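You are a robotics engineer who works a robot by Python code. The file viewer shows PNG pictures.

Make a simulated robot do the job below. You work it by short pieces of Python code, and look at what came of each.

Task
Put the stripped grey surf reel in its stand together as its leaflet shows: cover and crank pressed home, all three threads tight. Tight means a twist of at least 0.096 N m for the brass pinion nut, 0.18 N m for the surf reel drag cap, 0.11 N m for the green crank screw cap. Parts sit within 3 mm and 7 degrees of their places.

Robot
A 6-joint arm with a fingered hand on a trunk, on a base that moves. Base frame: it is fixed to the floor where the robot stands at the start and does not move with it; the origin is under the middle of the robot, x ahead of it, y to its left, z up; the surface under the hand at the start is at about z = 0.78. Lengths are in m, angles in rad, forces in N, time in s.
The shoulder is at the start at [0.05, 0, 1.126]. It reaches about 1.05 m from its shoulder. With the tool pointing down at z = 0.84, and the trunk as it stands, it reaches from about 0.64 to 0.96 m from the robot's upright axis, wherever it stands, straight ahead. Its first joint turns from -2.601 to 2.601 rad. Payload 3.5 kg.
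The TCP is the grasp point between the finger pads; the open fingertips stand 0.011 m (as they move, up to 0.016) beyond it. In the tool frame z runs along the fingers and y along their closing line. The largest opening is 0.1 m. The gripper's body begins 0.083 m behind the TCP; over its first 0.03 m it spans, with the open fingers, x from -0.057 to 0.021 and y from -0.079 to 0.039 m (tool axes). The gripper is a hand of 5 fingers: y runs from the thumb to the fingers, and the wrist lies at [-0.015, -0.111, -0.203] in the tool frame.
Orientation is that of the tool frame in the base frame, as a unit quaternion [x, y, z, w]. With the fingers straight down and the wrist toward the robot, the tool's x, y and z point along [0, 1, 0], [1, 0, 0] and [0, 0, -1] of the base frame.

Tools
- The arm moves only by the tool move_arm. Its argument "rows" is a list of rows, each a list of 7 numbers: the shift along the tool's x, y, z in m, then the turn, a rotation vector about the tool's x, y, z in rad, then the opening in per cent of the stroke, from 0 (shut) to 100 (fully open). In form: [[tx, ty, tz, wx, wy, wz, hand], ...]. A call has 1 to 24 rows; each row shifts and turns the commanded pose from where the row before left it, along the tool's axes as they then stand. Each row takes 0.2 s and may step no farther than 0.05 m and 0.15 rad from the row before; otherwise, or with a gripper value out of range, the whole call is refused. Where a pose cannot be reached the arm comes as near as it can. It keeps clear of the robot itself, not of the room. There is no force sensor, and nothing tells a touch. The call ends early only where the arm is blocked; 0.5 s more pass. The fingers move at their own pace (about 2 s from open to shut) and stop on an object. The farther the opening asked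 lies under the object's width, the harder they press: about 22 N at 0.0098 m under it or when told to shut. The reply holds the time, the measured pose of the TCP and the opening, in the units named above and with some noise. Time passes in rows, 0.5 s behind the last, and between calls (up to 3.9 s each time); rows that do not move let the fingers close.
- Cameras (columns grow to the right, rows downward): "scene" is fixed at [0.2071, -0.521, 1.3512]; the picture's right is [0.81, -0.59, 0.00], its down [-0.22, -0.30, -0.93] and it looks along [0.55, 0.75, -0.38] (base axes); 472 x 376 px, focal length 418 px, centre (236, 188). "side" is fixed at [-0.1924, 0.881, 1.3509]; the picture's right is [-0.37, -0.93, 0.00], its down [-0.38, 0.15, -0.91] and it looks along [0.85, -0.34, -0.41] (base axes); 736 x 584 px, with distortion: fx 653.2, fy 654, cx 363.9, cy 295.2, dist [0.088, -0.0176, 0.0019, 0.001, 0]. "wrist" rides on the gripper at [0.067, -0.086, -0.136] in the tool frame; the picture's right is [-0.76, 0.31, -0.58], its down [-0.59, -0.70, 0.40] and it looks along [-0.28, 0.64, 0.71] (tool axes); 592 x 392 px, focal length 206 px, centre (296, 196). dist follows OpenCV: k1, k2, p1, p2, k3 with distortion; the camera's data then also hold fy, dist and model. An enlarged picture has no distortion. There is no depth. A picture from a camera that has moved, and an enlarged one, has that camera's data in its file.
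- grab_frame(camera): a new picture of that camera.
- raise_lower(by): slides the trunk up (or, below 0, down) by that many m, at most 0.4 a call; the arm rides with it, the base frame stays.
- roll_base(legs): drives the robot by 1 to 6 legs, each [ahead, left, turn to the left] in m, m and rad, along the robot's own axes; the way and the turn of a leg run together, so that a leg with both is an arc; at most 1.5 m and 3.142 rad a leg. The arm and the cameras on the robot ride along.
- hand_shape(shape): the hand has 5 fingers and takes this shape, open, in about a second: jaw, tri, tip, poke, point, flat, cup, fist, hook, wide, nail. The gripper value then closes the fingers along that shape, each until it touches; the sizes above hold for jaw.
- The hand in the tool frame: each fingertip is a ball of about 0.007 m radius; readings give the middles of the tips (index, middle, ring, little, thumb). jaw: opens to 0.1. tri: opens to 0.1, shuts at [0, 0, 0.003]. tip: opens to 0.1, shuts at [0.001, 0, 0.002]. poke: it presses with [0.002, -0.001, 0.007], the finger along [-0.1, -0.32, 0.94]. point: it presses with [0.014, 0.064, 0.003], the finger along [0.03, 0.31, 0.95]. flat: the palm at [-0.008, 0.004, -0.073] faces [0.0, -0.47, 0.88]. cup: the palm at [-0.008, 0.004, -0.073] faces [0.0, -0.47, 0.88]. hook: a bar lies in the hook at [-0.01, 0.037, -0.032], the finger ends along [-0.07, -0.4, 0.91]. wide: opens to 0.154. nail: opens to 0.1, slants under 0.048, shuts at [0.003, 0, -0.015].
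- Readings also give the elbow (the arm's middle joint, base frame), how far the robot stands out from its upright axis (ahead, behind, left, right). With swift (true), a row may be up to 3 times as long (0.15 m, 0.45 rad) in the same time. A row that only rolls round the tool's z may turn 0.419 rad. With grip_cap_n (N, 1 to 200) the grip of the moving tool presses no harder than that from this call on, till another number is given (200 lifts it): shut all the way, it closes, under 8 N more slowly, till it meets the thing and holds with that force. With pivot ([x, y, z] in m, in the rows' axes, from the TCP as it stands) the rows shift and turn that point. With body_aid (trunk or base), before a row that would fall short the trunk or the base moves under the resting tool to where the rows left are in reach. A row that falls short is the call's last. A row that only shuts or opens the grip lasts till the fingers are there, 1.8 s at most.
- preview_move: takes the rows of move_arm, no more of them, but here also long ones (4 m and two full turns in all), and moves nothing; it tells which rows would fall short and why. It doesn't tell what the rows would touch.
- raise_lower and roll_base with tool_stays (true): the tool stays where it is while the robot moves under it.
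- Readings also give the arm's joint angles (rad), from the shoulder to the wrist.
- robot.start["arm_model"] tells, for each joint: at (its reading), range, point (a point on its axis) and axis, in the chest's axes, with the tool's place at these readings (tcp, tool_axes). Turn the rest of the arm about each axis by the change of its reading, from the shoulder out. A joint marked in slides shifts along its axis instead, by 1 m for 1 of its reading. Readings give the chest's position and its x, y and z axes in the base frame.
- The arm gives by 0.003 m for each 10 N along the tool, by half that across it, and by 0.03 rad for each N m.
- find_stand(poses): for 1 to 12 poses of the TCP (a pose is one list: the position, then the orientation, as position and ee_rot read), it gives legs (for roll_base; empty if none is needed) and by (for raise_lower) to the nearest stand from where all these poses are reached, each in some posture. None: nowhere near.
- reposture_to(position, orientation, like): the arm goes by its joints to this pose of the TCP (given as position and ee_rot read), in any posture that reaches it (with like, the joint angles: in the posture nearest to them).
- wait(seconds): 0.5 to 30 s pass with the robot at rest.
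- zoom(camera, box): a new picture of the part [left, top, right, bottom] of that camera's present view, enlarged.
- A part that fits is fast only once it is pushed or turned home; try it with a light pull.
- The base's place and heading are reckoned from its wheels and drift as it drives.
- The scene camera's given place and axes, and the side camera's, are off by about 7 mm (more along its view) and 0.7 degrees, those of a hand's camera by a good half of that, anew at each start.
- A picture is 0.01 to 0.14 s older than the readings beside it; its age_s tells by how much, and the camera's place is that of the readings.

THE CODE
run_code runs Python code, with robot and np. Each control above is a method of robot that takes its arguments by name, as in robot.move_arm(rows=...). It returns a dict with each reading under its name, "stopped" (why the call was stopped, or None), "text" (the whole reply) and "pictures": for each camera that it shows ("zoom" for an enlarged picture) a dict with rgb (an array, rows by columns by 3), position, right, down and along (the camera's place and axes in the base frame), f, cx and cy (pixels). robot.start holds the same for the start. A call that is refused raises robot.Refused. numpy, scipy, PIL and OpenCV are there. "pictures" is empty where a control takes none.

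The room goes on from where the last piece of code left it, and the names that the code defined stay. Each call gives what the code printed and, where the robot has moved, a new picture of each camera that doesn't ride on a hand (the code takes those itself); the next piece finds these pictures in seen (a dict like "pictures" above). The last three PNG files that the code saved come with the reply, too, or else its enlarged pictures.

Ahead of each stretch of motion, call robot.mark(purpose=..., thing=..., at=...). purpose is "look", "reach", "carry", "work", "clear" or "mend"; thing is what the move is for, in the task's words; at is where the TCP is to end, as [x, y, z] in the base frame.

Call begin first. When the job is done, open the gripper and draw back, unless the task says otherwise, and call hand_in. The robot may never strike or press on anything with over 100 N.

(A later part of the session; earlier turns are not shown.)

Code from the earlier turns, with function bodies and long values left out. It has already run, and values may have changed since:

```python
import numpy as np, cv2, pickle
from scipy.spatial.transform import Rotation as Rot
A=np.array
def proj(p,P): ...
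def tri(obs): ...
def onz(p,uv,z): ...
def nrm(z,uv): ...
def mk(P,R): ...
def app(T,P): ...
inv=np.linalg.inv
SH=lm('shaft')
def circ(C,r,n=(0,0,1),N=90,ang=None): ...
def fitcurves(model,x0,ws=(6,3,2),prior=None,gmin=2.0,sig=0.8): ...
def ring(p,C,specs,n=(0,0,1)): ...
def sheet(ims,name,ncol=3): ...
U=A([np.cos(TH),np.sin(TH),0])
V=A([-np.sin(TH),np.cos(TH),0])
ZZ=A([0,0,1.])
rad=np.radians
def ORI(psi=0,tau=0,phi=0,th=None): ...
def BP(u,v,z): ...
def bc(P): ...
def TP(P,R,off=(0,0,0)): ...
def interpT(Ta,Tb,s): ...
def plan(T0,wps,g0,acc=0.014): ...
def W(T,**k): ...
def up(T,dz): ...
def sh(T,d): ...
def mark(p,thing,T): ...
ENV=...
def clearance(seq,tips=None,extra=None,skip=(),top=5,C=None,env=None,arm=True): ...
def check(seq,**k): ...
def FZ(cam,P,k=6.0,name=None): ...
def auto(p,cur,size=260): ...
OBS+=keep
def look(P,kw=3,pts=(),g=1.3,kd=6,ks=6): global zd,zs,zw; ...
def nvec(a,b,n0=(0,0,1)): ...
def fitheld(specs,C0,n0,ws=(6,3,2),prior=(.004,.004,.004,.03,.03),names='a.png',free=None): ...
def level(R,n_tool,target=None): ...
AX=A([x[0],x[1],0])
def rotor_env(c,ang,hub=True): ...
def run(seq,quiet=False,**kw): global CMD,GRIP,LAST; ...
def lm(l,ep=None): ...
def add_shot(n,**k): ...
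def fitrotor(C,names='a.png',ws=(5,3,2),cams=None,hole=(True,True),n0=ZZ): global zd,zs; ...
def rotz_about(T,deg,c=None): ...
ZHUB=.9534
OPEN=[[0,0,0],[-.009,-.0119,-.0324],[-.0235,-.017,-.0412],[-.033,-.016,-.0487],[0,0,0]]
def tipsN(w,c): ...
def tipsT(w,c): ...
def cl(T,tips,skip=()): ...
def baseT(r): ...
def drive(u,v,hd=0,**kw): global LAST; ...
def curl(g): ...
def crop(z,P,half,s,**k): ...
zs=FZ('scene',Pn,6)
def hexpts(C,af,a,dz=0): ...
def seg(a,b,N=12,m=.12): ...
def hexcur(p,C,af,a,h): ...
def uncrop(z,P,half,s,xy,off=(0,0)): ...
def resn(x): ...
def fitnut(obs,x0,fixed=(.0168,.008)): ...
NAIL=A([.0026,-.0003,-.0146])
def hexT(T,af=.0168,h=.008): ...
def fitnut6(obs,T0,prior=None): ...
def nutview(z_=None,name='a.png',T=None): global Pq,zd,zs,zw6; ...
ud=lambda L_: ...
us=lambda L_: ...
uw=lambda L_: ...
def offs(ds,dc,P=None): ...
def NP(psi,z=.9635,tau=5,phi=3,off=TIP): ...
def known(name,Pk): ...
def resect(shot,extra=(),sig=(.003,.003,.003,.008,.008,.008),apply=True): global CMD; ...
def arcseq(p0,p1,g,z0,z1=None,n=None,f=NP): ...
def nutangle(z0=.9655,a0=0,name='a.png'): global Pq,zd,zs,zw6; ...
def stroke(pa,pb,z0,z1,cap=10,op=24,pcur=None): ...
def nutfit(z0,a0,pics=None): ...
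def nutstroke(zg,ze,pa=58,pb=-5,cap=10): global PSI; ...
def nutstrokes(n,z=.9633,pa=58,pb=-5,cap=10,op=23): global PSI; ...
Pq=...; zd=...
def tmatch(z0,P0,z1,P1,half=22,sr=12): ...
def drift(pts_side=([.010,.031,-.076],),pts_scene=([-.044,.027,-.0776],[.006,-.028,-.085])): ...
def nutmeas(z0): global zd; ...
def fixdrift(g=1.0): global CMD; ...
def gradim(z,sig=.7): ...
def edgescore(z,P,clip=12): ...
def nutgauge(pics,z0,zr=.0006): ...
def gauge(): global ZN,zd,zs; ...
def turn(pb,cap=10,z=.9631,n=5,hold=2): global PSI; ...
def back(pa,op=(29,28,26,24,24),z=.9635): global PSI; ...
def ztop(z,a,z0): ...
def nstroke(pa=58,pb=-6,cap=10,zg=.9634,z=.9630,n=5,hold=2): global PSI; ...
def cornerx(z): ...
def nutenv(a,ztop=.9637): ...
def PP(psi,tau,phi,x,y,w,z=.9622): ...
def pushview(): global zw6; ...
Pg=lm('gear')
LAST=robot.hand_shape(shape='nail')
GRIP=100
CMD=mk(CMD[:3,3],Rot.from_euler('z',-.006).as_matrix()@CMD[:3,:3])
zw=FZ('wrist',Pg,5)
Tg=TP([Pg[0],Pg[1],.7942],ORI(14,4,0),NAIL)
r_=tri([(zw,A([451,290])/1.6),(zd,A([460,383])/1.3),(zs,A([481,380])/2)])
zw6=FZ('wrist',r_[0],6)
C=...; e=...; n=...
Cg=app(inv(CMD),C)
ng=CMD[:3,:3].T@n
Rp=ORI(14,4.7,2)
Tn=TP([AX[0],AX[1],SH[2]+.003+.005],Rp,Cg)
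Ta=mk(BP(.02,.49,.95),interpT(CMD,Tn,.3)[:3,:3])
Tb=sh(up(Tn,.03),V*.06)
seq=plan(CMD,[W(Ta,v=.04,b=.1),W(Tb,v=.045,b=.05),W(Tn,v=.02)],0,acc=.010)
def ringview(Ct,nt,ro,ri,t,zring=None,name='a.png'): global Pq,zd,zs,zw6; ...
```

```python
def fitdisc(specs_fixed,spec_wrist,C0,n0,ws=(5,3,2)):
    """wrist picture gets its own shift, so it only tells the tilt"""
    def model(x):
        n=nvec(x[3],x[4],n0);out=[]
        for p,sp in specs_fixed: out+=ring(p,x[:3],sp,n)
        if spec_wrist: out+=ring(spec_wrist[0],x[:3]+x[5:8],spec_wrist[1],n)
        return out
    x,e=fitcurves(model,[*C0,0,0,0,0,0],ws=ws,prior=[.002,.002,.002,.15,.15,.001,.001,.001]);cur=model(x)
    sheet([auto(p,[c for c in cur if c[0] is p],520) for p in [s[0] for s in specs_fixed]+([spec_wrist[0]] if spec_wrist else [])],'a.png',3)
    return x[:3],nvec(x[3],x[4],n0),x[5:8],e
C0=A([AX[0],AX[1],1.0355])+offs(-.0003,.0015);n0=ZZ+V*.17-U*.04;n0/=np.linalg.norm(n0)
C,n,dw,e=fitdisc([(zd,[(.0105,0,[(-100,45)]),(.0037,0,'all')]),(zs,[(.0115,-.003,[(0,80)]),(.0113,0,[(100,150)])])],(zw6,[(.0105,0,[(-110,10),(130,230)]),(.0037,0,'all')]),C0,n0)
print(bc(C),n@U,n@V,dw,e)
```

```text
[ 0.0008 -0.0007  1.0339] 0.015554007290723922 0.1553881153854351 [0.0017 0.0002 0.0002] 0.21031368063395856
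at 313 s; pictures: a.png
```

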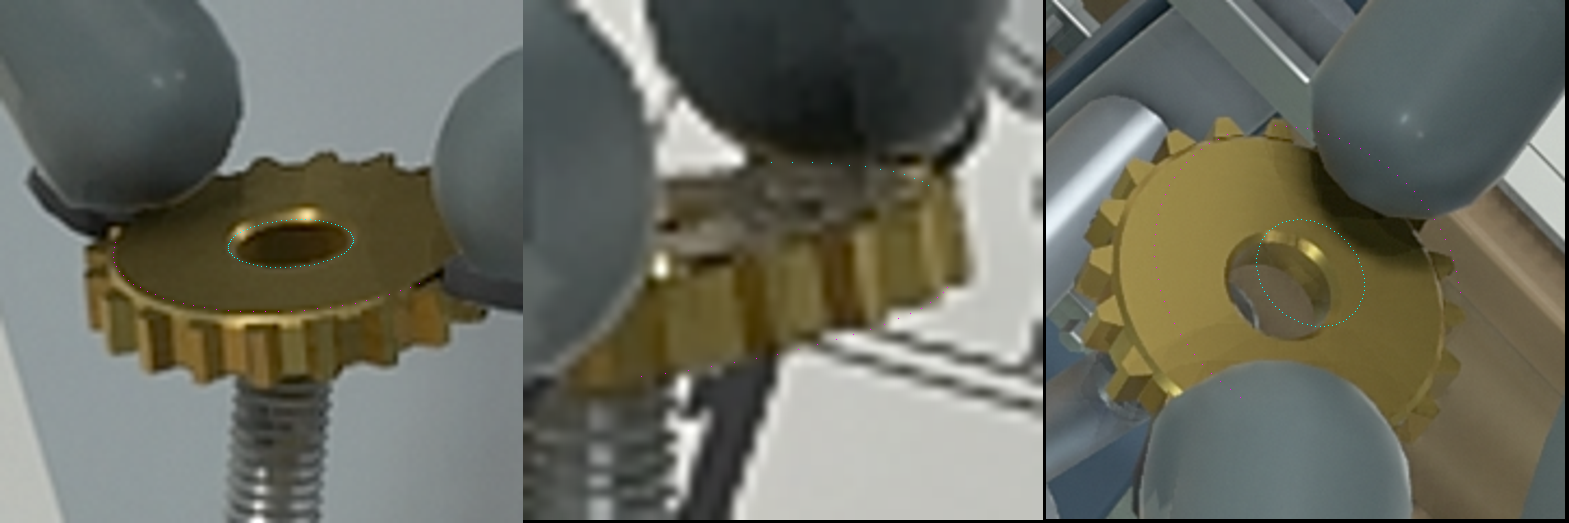

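```python
C=C+ZZ*.0005;n=ZZ+V*.175-U*.01;n/=np.linalg.norm(n)
Cg=app(inv(CMD),C);ng=CMD[:3,:3].T@n
Rl=level(CMD[:3,:3],ng);Tn=TP([AX[0],AX[1],1.0345],Rl,Cg)
run([(TP([AX[0],AX[1],1.035],interpT(CMD,Tn,.5)[:3,:3],Cg),0),(Tn,0)])
ringview(Cg,ng,.012,.0035,.003)
```

```text
t 315.1 bench [-0.0014 -0.0074  1.025 ] err mm [ 1.9 -5.1  0.2] rot [-0.0001  0.0017 -0.0082] w 0.0142 chest z 1.2083
   tips [[0.0025, 0.0138, -0.016], [-0.0085, -0.0153, -0.0472], [-0.0234, -0.019, -0.0527], [-0.0324, -0.0169, -0.0604], [0.0038, -0.0159, -0.0144]] q [0.251, 1.592, 0.0, 0.073, 0.534, -1.143, -0.527]
at 315 s; pictures: scene, side, a.png
```

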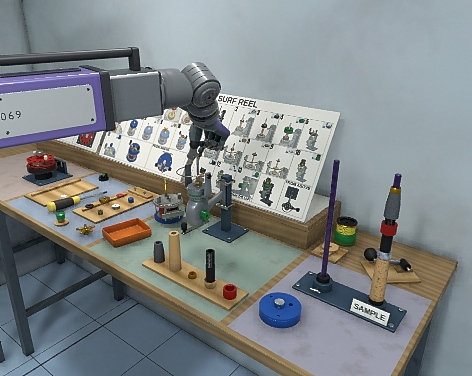

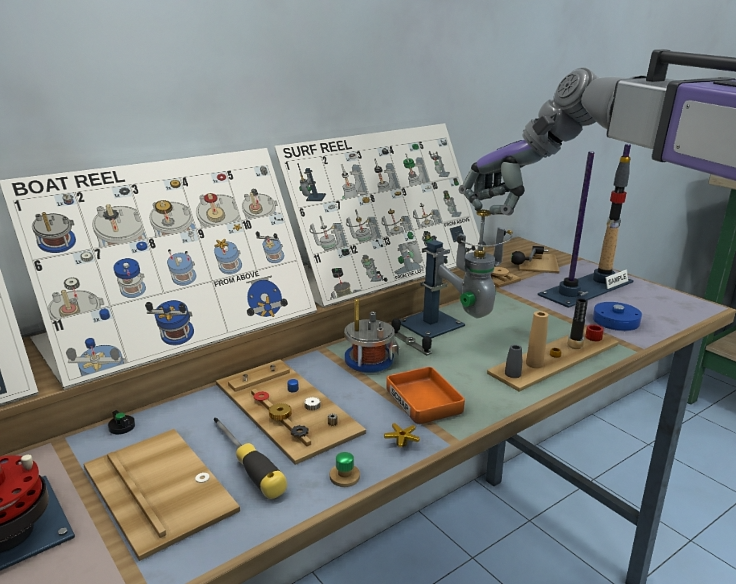

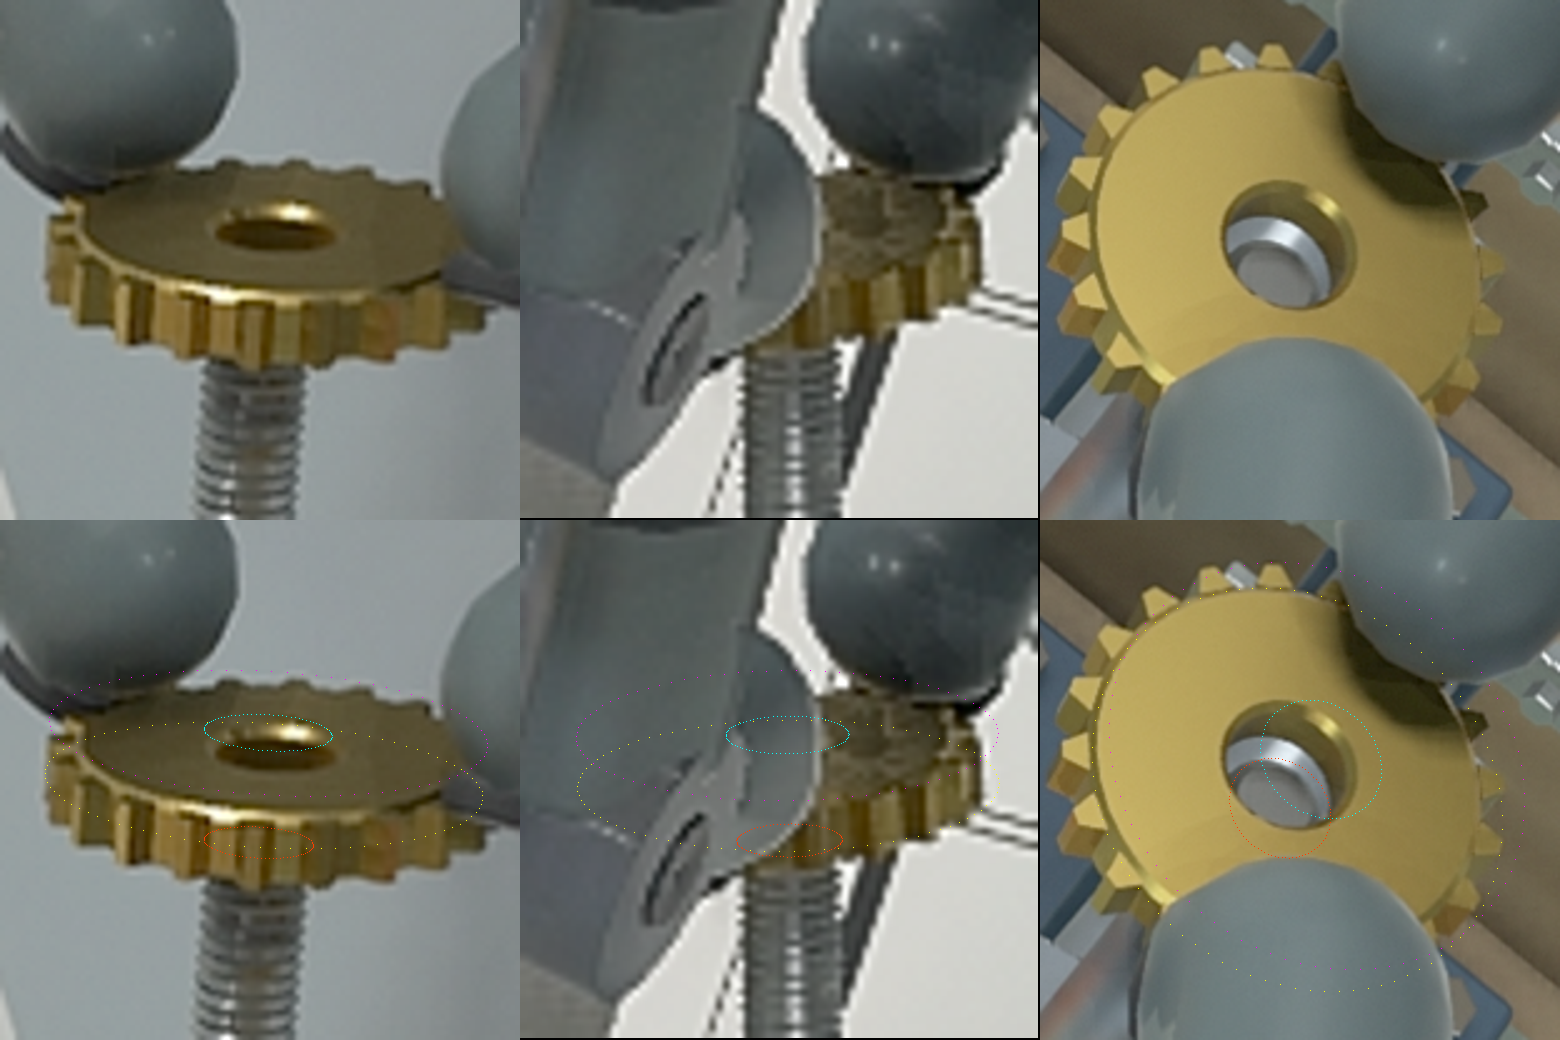

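```python
o=offs(.0004,-.0007);print(o@U,o@V)
Cg=app(inv(CMD),A([AX[0],AX[1],1.0338])+o)
Rl=CMD[:3,:3]
sq=[(TP([AX[0],AX[1],z],Rl,Cg),0) for z in(1.0335,1.032,1.030,1.027,1.024)]
run(sq)
ringview(Cg,ng,.012,.0035,.003)
```

```text
-0.0007594232116295794 0.0002510155261047405
t 316.4 bench [-0.002  -0.0082  1.0174] err mm [ 0.7 -6.1  2.4] rot [-0.0001  0.0017 -0.0082] w 0.0138 chest z 1.2083
   tips [[0.0034, 0.0132, -0.0158], [-0.0085, -0.0153, -0.0472], [-0.0234, -0.019, -0.0527], [-0.0324, -0.0169, -0.0604], [0.0038, -0.0159, -0.0144]] q [0.253, 1.574, 0.0, 0.075, 0.539, -1.129, -0.538]
at 316 s; pictures: scene, side, a.png
```

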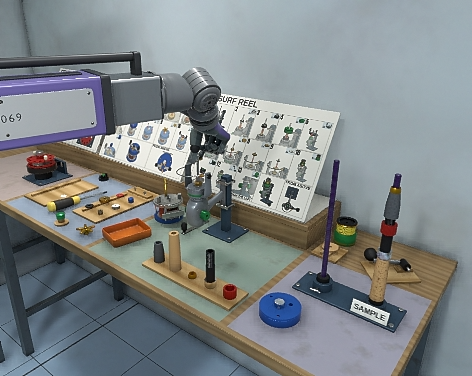

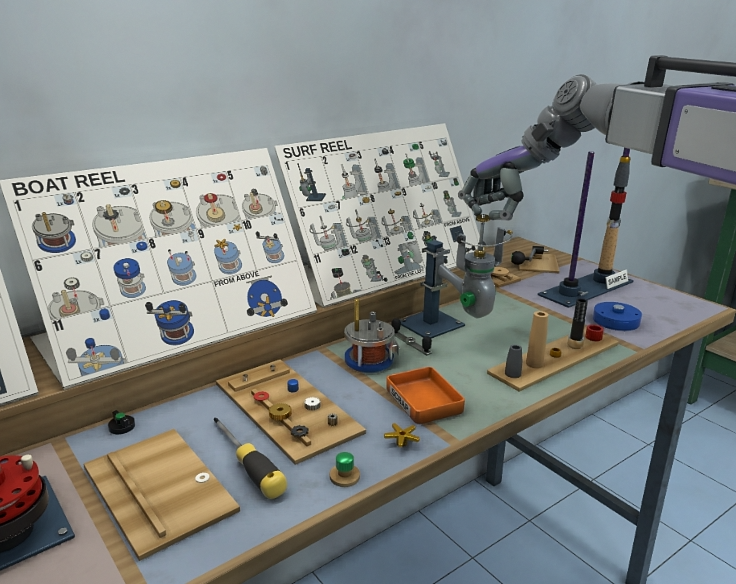

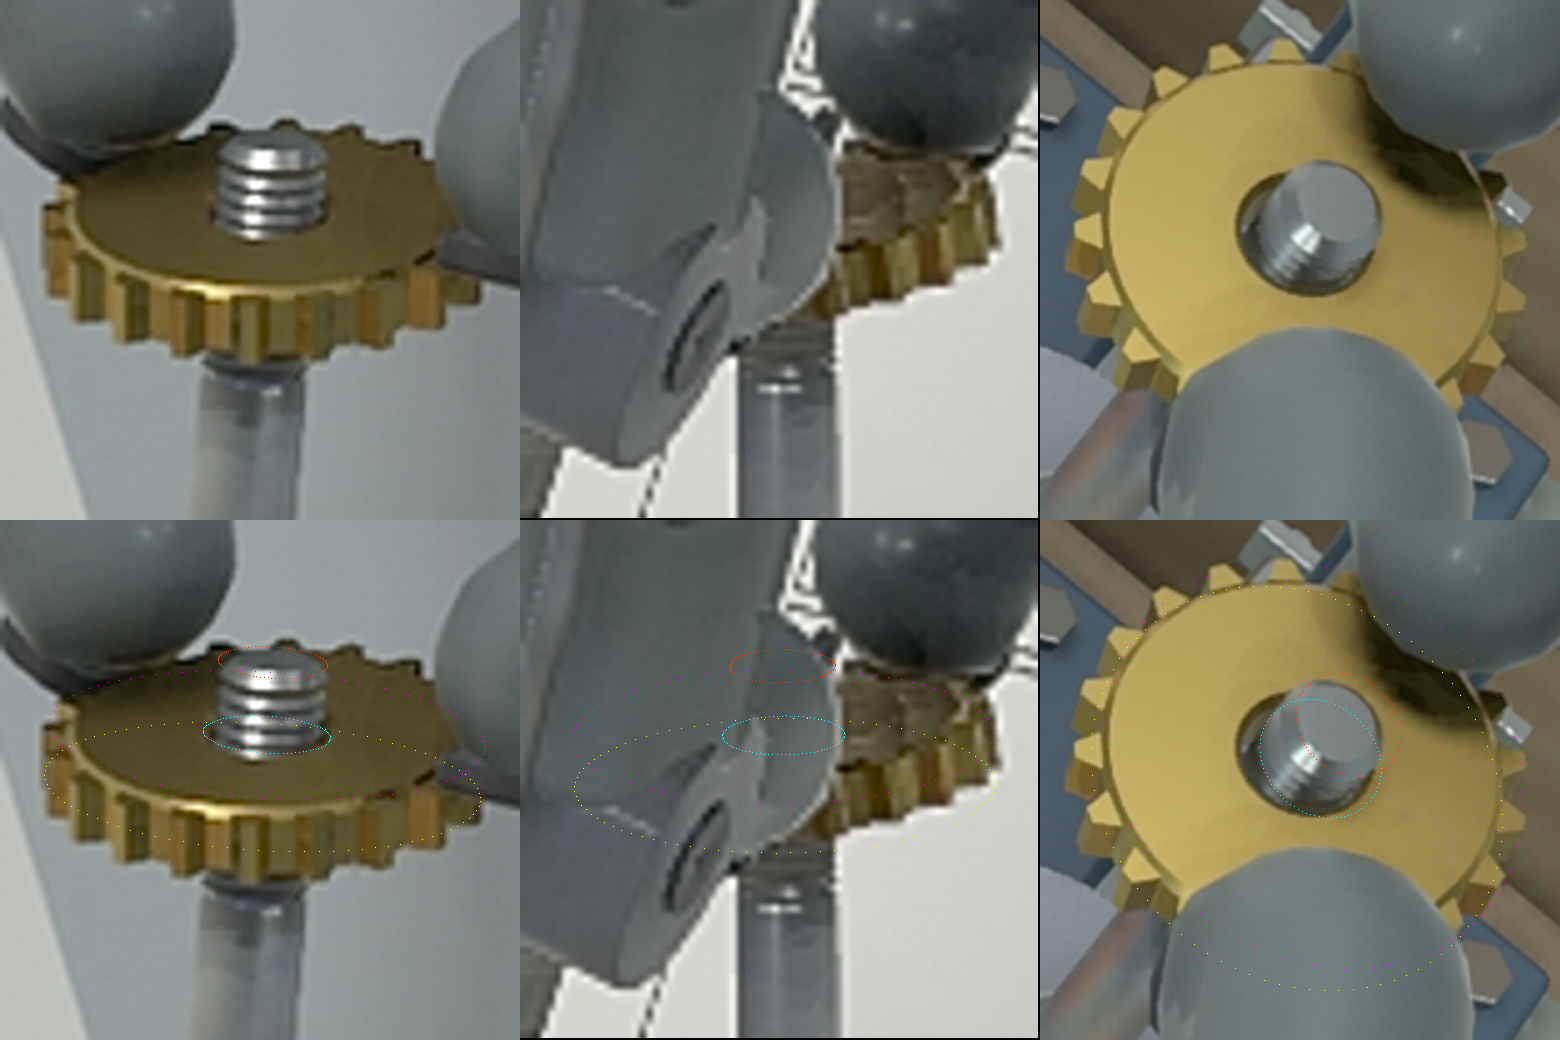

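```python
tp_=A(LAST['fingertips']).tolist();Rl=CMD[:3,:3]
for dphi in(0,5):
  R_=Rl@Rot.from_euler('x',rad(dphi)).as_matrix()
  for z in(1.005,1.0,.995,.99,.985,.982):
    T=TP([AX[0],AX[1],z],R_,Cg);print(dphi,z,[c[:3] for c in clearance([(T,0)],tips=tp_,top=3)],[c[:3] for c in clearance([(T,0)],tips=tipsN(.019,curl(19)),top=3)])
```

```text
0 1.005 [('index', 'shaft', 1.9), ('thumb', 'shaft', 7.0), ('thumb', 'rotor', 8.3)] [('index', 'shaft', 5.3), ('thumb', 'rotor', 6.8), ('middle', 'shaft', 8.7)]
0 1.0 [('index', 'shaft', 1.9), ('thumb', 'rotor', 5.0), ('thumb', 'shaft', 7.0)] [('thumb', 'rotor', 3.2), ('index', 'shaft', 5.3), ('middle', 'shaft', 8.7)]
0 0.995 [('index', 'shaft', 1.9), ('thumb', 'rotor', 2.8), ('thumb', 'shaft', 7.0)] [('thumb', 'rotor', 0.6), ('index', 'shaft', 5.3), ('middle', 'shaft', 8.7)]
0 0.99 [('thumb', 'rotor', 0.5), ('index', 'shaft', 1.9), ('thumb', 'shaft', 7.0)] [('thumb', 'rotor', -1.1), ('index', 'shaft', 5.3), ('middle', 'shaft', 8.7)]
0 0.985 [('thumb', 'rotor', -1.1), ('index', 'shaft', 1.9), ('thumb', 'shaft', 7.0)] [('thumb', 'rotor', -2.8), ('index', 'shaft', 5.3), ('ring', 'rotor', 7.2)]
0 0.982 [('thumb', 'rotor', -2.0), ('index', 'shaft', 1.9), ('thumb', 'shaft', 7.0)] [('thumb', 'rotor', -3.5), ('ring', 'rotor', 4.5), ('index', 'shaft', 5.3)]
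5 1.005 [('index', 'shaft', 2.5), ('thumb', 'shaft', 6.5), ('middle', 'shaft', 10.0)] [('index', 'shaft', 5.7), ('thumb', 'shaft', 8.3), ('middle', 'shaft', 8.8)]
5 1.0 [('index', 'shaft', 2.5), ('thumb', 'shaft', 6.5), ('thumb', 'rotor', 6.8)] [('thumb', 'rotor', 5.3), ('index', 'shaft', 5.7), ('thumb', 'shaft', 8.3)]
5 0.995 [('index', 'shaft', 2.5), ('thumb', 'rotor', 3.8), ('thumb', 'shaft', 6.5)] [('thumb', 'rotor', 1.8), ('index', 'shaft', 5.7), ('thumb', 'shaft', 8.3)]
5 0.99 [('thumb', 'rotor', 1.9), ('index', 'shaft', 2.5), ('thumb', 'shaft', 6.5)] [('thumb', 'rotor', -0.3), ('index', 'shaft', 5.7), ('thumb', 'shaft', 8.3)]
5 0.985 [('thumb', 'rotor', 0.5), ('index', 'shaft', 2.5), ('thumb', 'shaft', 6.5)] [('thumb', 'rotor', -1.5), ('index', 'shaft', 5.7), ('thumb', 'shaft', 8.3)]
5 0.982 [('thumb', 'rotor', -0.3), ('index', 'shaft', 2.5), ('thumb', 'shaft', 6.5)] [('thumb', 'rotor', -2.2), ('index', 'shaft', 5.5), ('ring', 'rotor', 6.5)]
at 316 s; pictures: none, as the robot has not moved
```

```python
Tn=TP([AX[0],AX[1],.9915],Rl@Rot.from_euler('x',rad(1.5)).as_matrix(),Cg)
seq=plan(CMD,[W(Tn,v=.009)],0,acc=.006)
run(seq,quiet=True)
mark('clear','brass click gear',up(Tn,.06))
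T2_=sh(Tn,Tn[:3,1]*.001)
run([(T2_,20),(T2_,20)])
P=A([AX[0],AX[1],.98]);look(P,kw=5)
```

```text
t 318.5 bench [-0.0007 -0.0065  0.9846] err mm [ 0.8 -4.5  2.1] rot [-0.0033  0.005  -0.0154] w 0.0185 chest z 1.2083
   tips [[0.0033, 0.0172, -0.0144], [-0.009, -0.0151, -0.0448], [-0.0232, -0.0194, -0.0507], [-0.0315, -0.017, -0.059], [0.0017, -0.0176, -0.0153]] q [0.244, 1.522, 0.0, 0.082, 0.527, -1.103, -0.545]
at 319 s; pictures: scene, side, a.png, b.png, c.png
```

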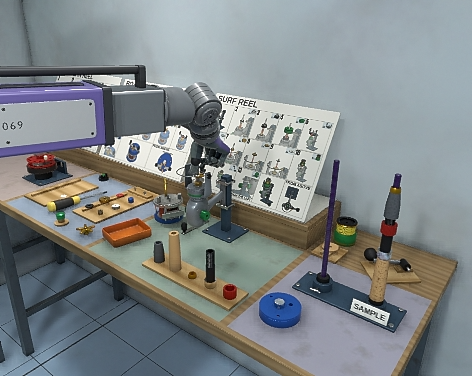

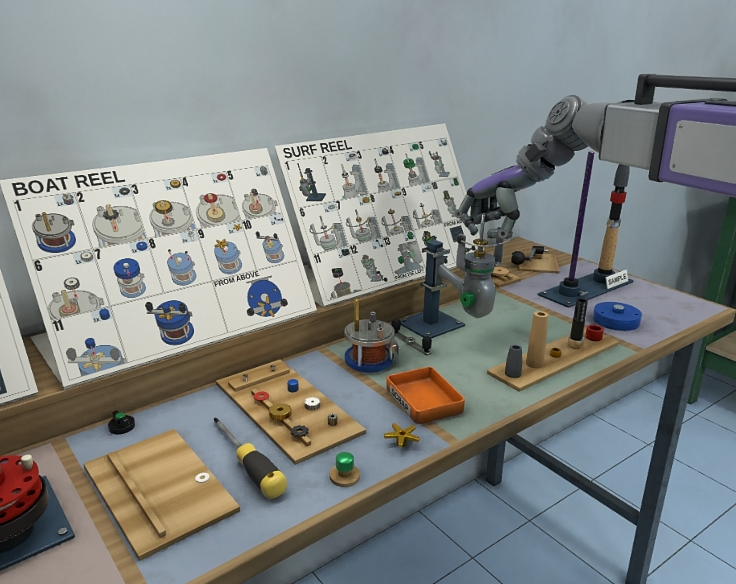

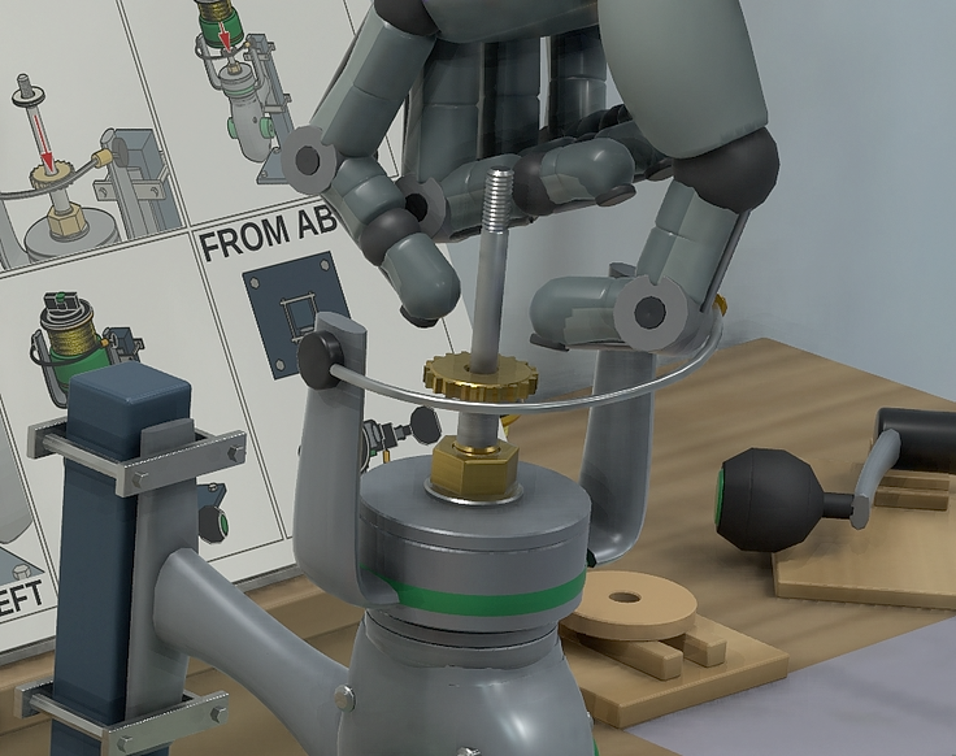

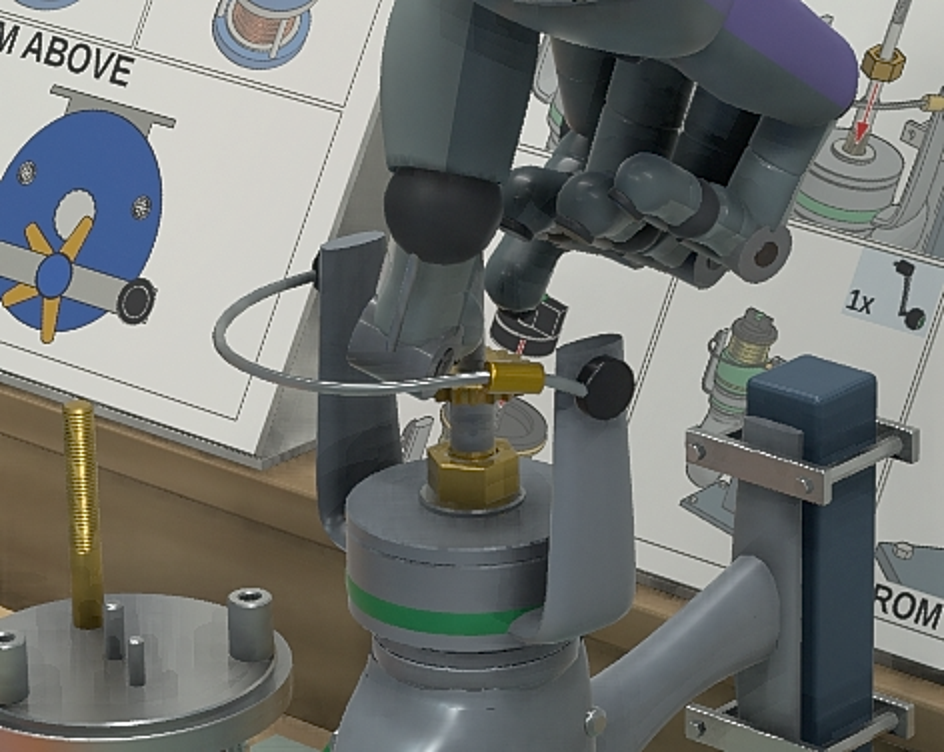

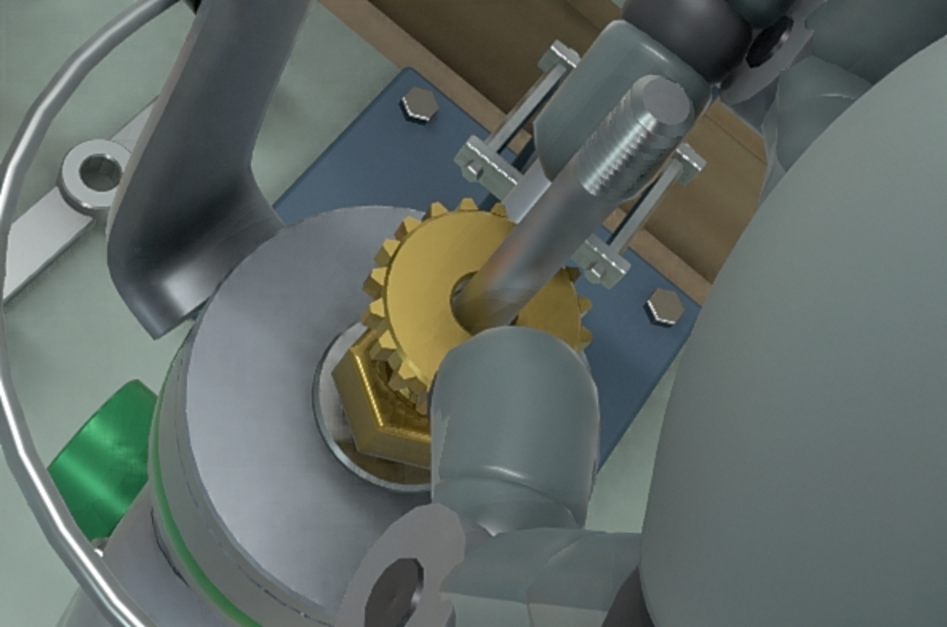

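```python
Pw=lm('white');print(bc(Pw))
NAIL=A([.0030,-.0003,-.0146])
Tg=TP([Pw[0],Pw[1],.7943],ORI(14,0,0),NAIL);Th=up(Tg,.012)
Tu=up(CMD,.056)
seq=plan(CMD,[W(up(CMD,.012),v=.01,b=.004),W(Tu,v=.03,b=.015),W(sh(up(Tu,.01),V*.08),v=.045,b=.05),W(mk(BP(-.05,.47,.96),Tg[:3,:3]),v=.045,b=.12,g=27),W(up(Tg,.06),v=.04,b=.04),W(Th,v=.02)],GRIP,acc=.010)
check(seq,tips=tipsN(.022,OPEN));print(clearance([(Tg,0)],tips=tipsN(.027,OPEN)))
mark('reach','white washer',Tg)
run(seq,grip_cap_n=5)
ft=A(LAST['fingertips'])
look(Pw+A([0,0,.007]),kw=5,pts=[Pw,app(CMD,ft[0]),app(CMD,ft[4])])
```

```text
[-0.0505  0.5487  0.7886]
21 rows; margin 0.25 dq max [0.09 0.05 0.   0.02 0.09 0.05 0.11] end q [-0.78  1.26  0.    0.22 -0.47 -0.74  0.79]
  clear [('thumb', 'rotor', 3.2, 0), ('index', 'shaft', 7.9, 0), ('middle', 'shaft', 8.2, 0), ('thumb', 'shaft', 9.2, 0), ('index', 'tray', 12.1, 20)]
[('index', 'tray', 0.1, 0), ('thumb', 'tray', 0.1, 0), ('index', 'table', 6.7, 0), ('thumb', 'table', 6.7, 0), ('middle', 'tray', 14.9, 0)]
t 323.9 bench [-0.0432  0.542   0.7932] err mm [ 7.1 -1.9  1.5] rot [-0.0072 -0.0005 -0.0142] w 0.0262 chest z 1.208
   tips [[0.002, 0.0202, -0.0141], [-0.0095, -0.0125, -0.0317], [-0.0233, -0.0155, -0.0409], [-0.0333, -0.0147, -0.0485], [0.0032, -0.0221, -0.0151]] q [-0.766, 1.264, 0.0, 0.216, -0.464, -0.747, 0.789]
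at 324 s; pictures: scene, side, a.png, b.png, c.png
```

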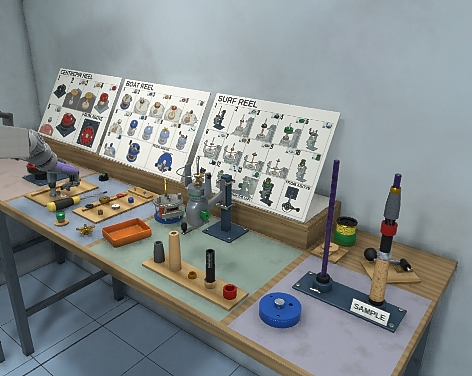

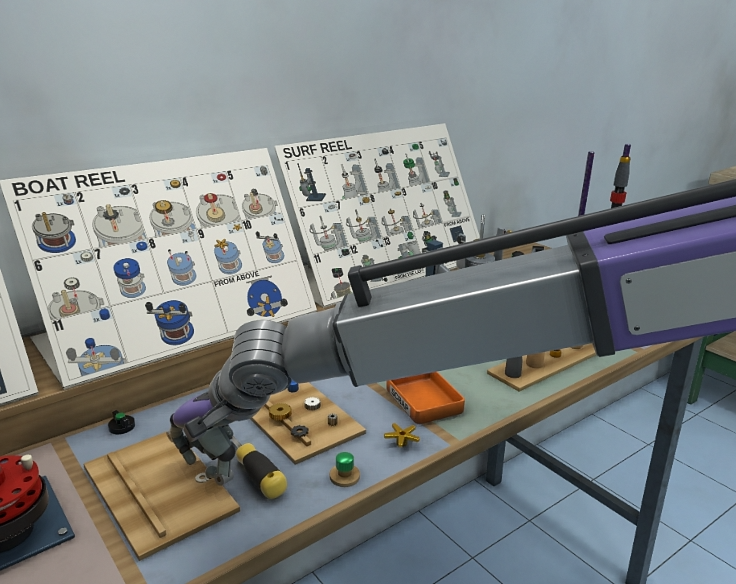

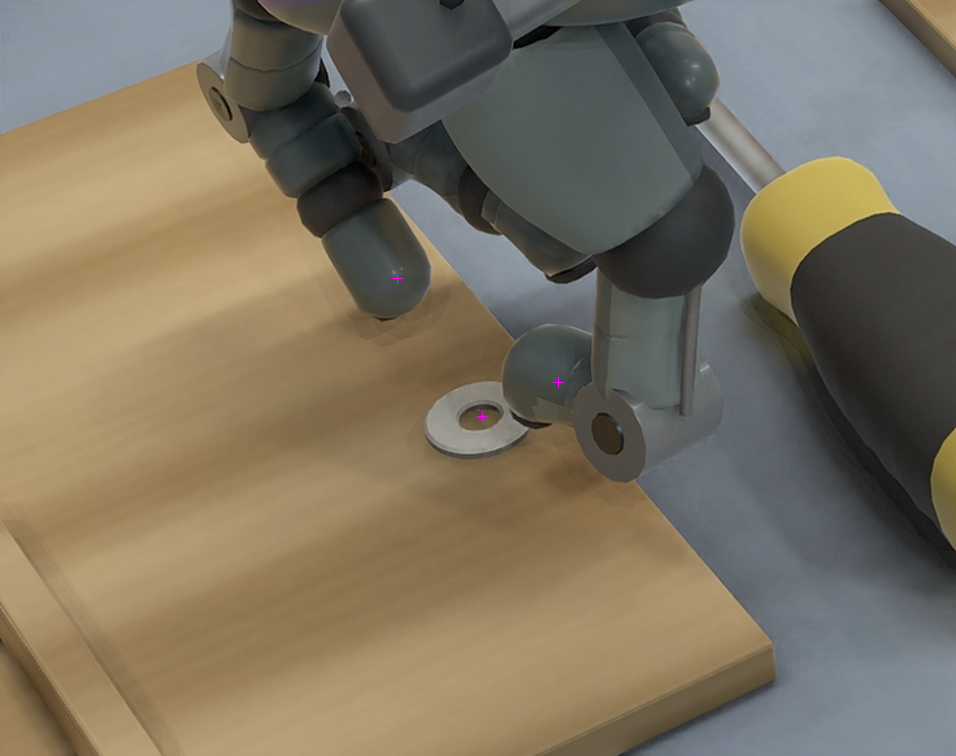

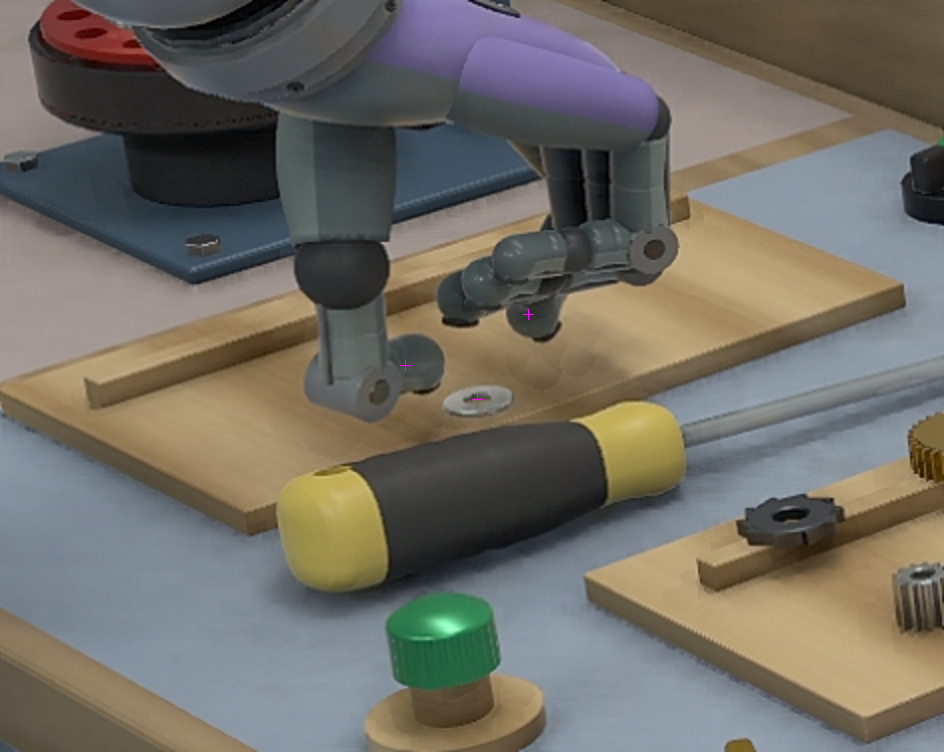

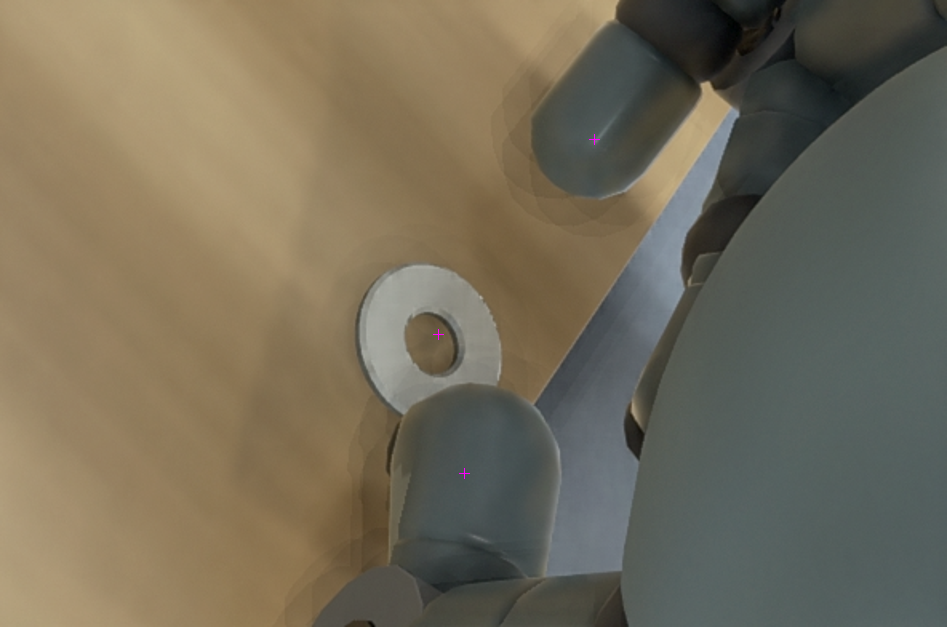

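```python
add_shot('w9a')
OBS.append(('wrist','w9a','white',nrm(zw,A([434,343])/1.6),1.0/zw['f']))
OBS.append(('side','w9a',ft[4],nrm(zd,A([551,373])/1.3),1.5/zd['f']));OBS.append(('side','w9a',ft[0],nrm(zd,A([387,276])/1.3),1.5/zd['f']))
OBS.append(('scene','w9a',ft[4],nrm(zs,A([417,363])/2),1.5/zs['f']));OBS.append(('scene','w9a',ft[0],nrm(zs,A([534,313])/2),1.5/zs['f']))
T=resect('w9a',sig=(.003,.003,.001,.002,.002,.002))
Tg=TP([Pw[0],Pw[1],.7941],ORI(14,0,0),NAIL)
seq=plan(CMD,[W(up(Tg,.007),v=.006,b=.002),W(Tg,v=.005)],GRIP,acc=.006)
run(seq+[(Tg,0),(Tg,0),(Tg,0)],grip_cap_n=5)
mark('carry','white washer',up(Tg,.02))
run([(up(Tg,z),0) for z in (.002,.006,.013,.020)])
look(Pw+ZZ*.02,kw=5,pts=[Pw+ZZ*.02])
```

```text
offset u,v,z mm [ 1.32  0.3  -0.06] rot [ 0.0004 -0.     -0.0002] res [-0.3  0.5  0.4  1.6  1.4 -0.1 -1.4  0.1 -0.4 -0.1 -0.   0.5  0.1  0.2 -0.  -0.1]
t 326.9 bench [-0.0462  0.5406  0.7822] err mm [ 4.6 -4.1  2.7] rot [-0.0072 -0.0005 -0.0142] w 0.0072 chest z 1.208
   tips [[0.0037, 0.0108, -0.0145], [-0.01, -0.0162, -0.0433], [-0.0224, -0.0188, -0.0509], [-0.0311, -0.0176, -0.0593], [0.0027, -0.013, -0.014]] q [-0.766, 1.248, 0.0, 0.218, -0.473, -0.731, 0.799]
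t 328.4 bench [-0.0447  0.5416  0.8007] err mm [ 5.8 -2.7  1.2] rot [-0.0062  0.0013 -0.0142] w 0.0072 chest z 1.208
   tips [[0.0037, 0.0108, -0.0145], [-0.0092, -0.0161, -0.0461], [-0.0222, -0.0186, -0.0521], [-0.0315, -0.0174, -0.0617], [0.0027, -0.013, -0.014]] q [-0.766, 1.274, 0.0, 0.213, -0.459, -0.757, 0.782]
at 328 s; pictures: scene, side, a.png, b.png, c.png
```

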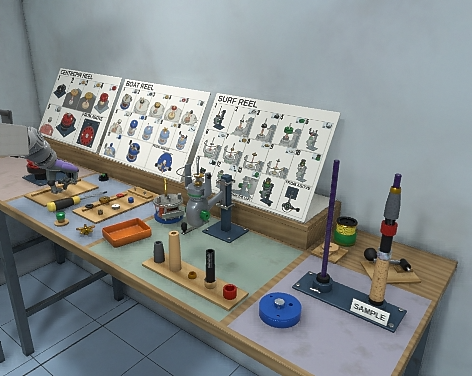

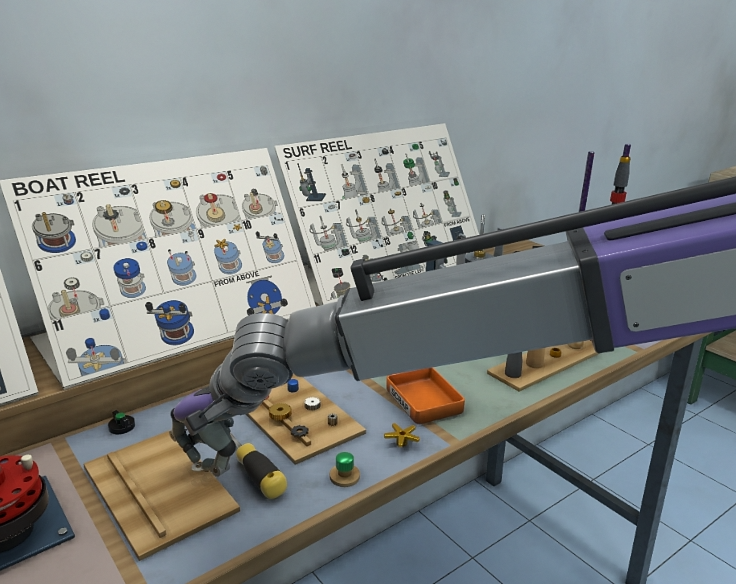

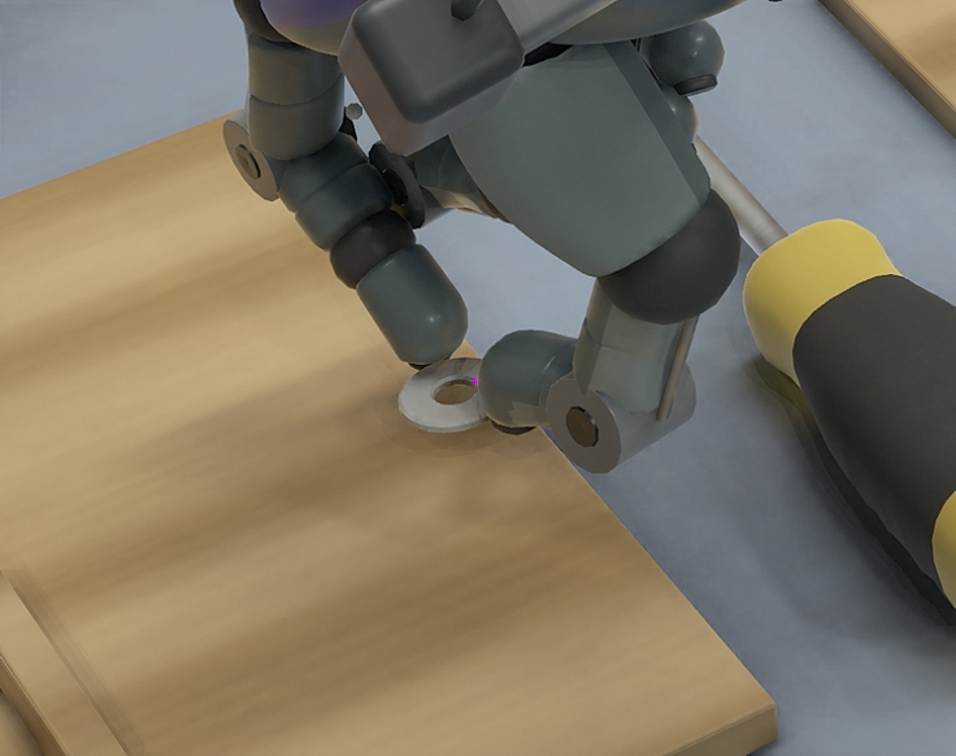

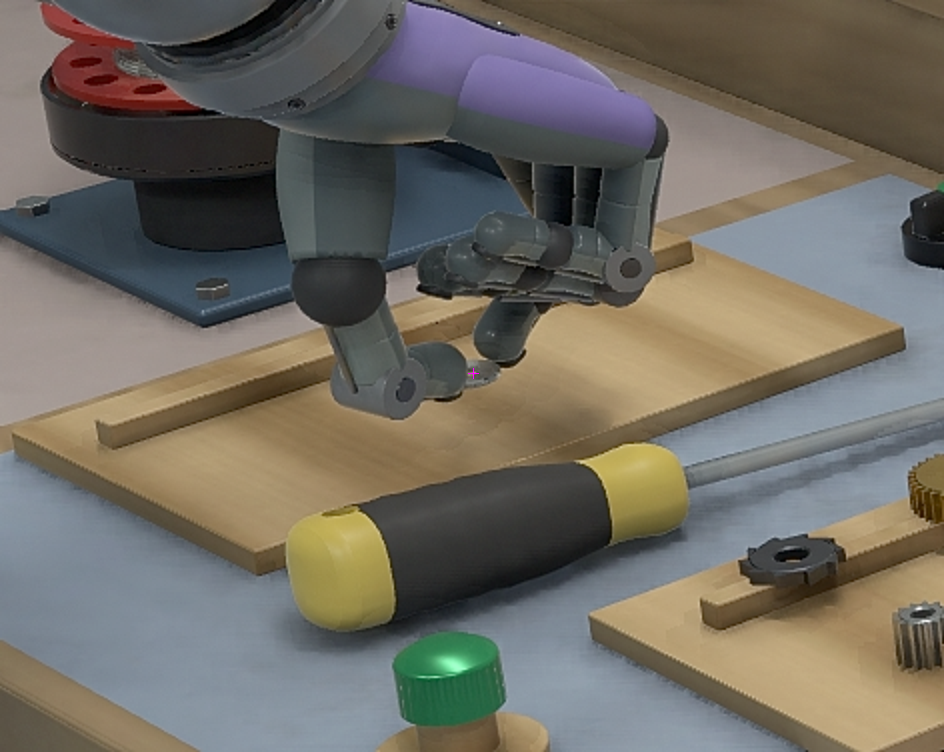

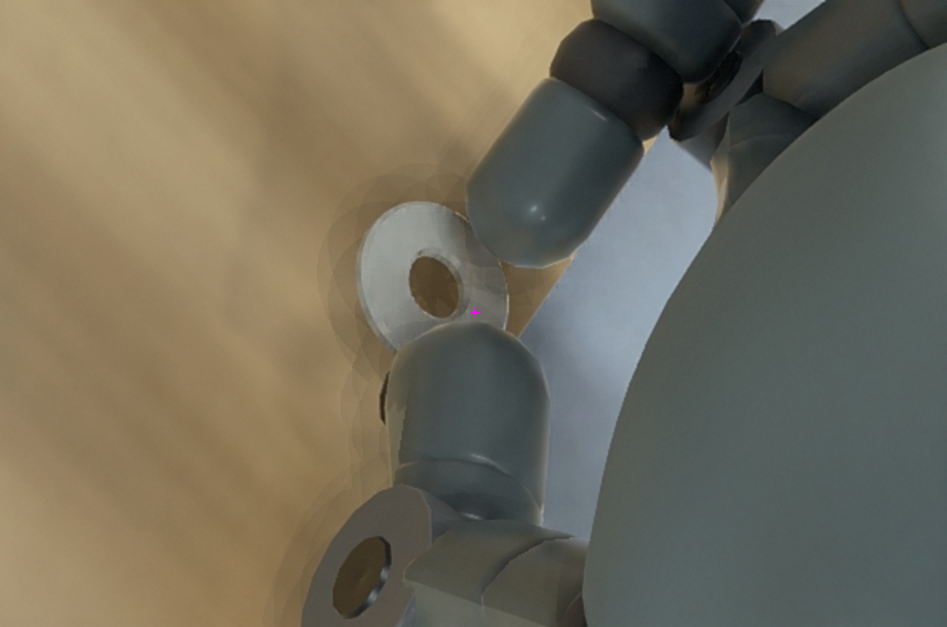

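```python
Pq=onz(zw,A([436,285])/1.6,Pw[2]+.0192);print(bc(Pq),app(inv(CMD),Pq))
mark('mend','white washer',Tg)
Td=up(Tg,.0008)
run([(up(Tg,z),0) for z in (.014,.007,.0025,.0008)]+[(Td,23),(Td,23)])
look(Pw,kw=5,pts=[Pw])
```

```text
[-0.0511  0.5534  0.8078] [ 0.0077  0.0002 -0.0083]
t 330.5 bench [-0.044   0.5421  0.7829] err mm [ 6.3 -2.1  2.6] rot [-0.0072 -0.0005 -0.0142] w 0.0237 chest z 1.208
   tips [[0.0032, 0.0188, -0.014], [-0.0077, -0.0121, -0.0334], [-0.0245, -0.0169, -0.0412], [-0.0331, -0.0164, -0.0496], [0.0027, -0.0187, -0.0166]] q [-0.766, 1.25, 0.0, 0.22, -0.473, -0.733, 0.799]
at 331 s; pictures: scene, side, a.png, b.png, c.png
```

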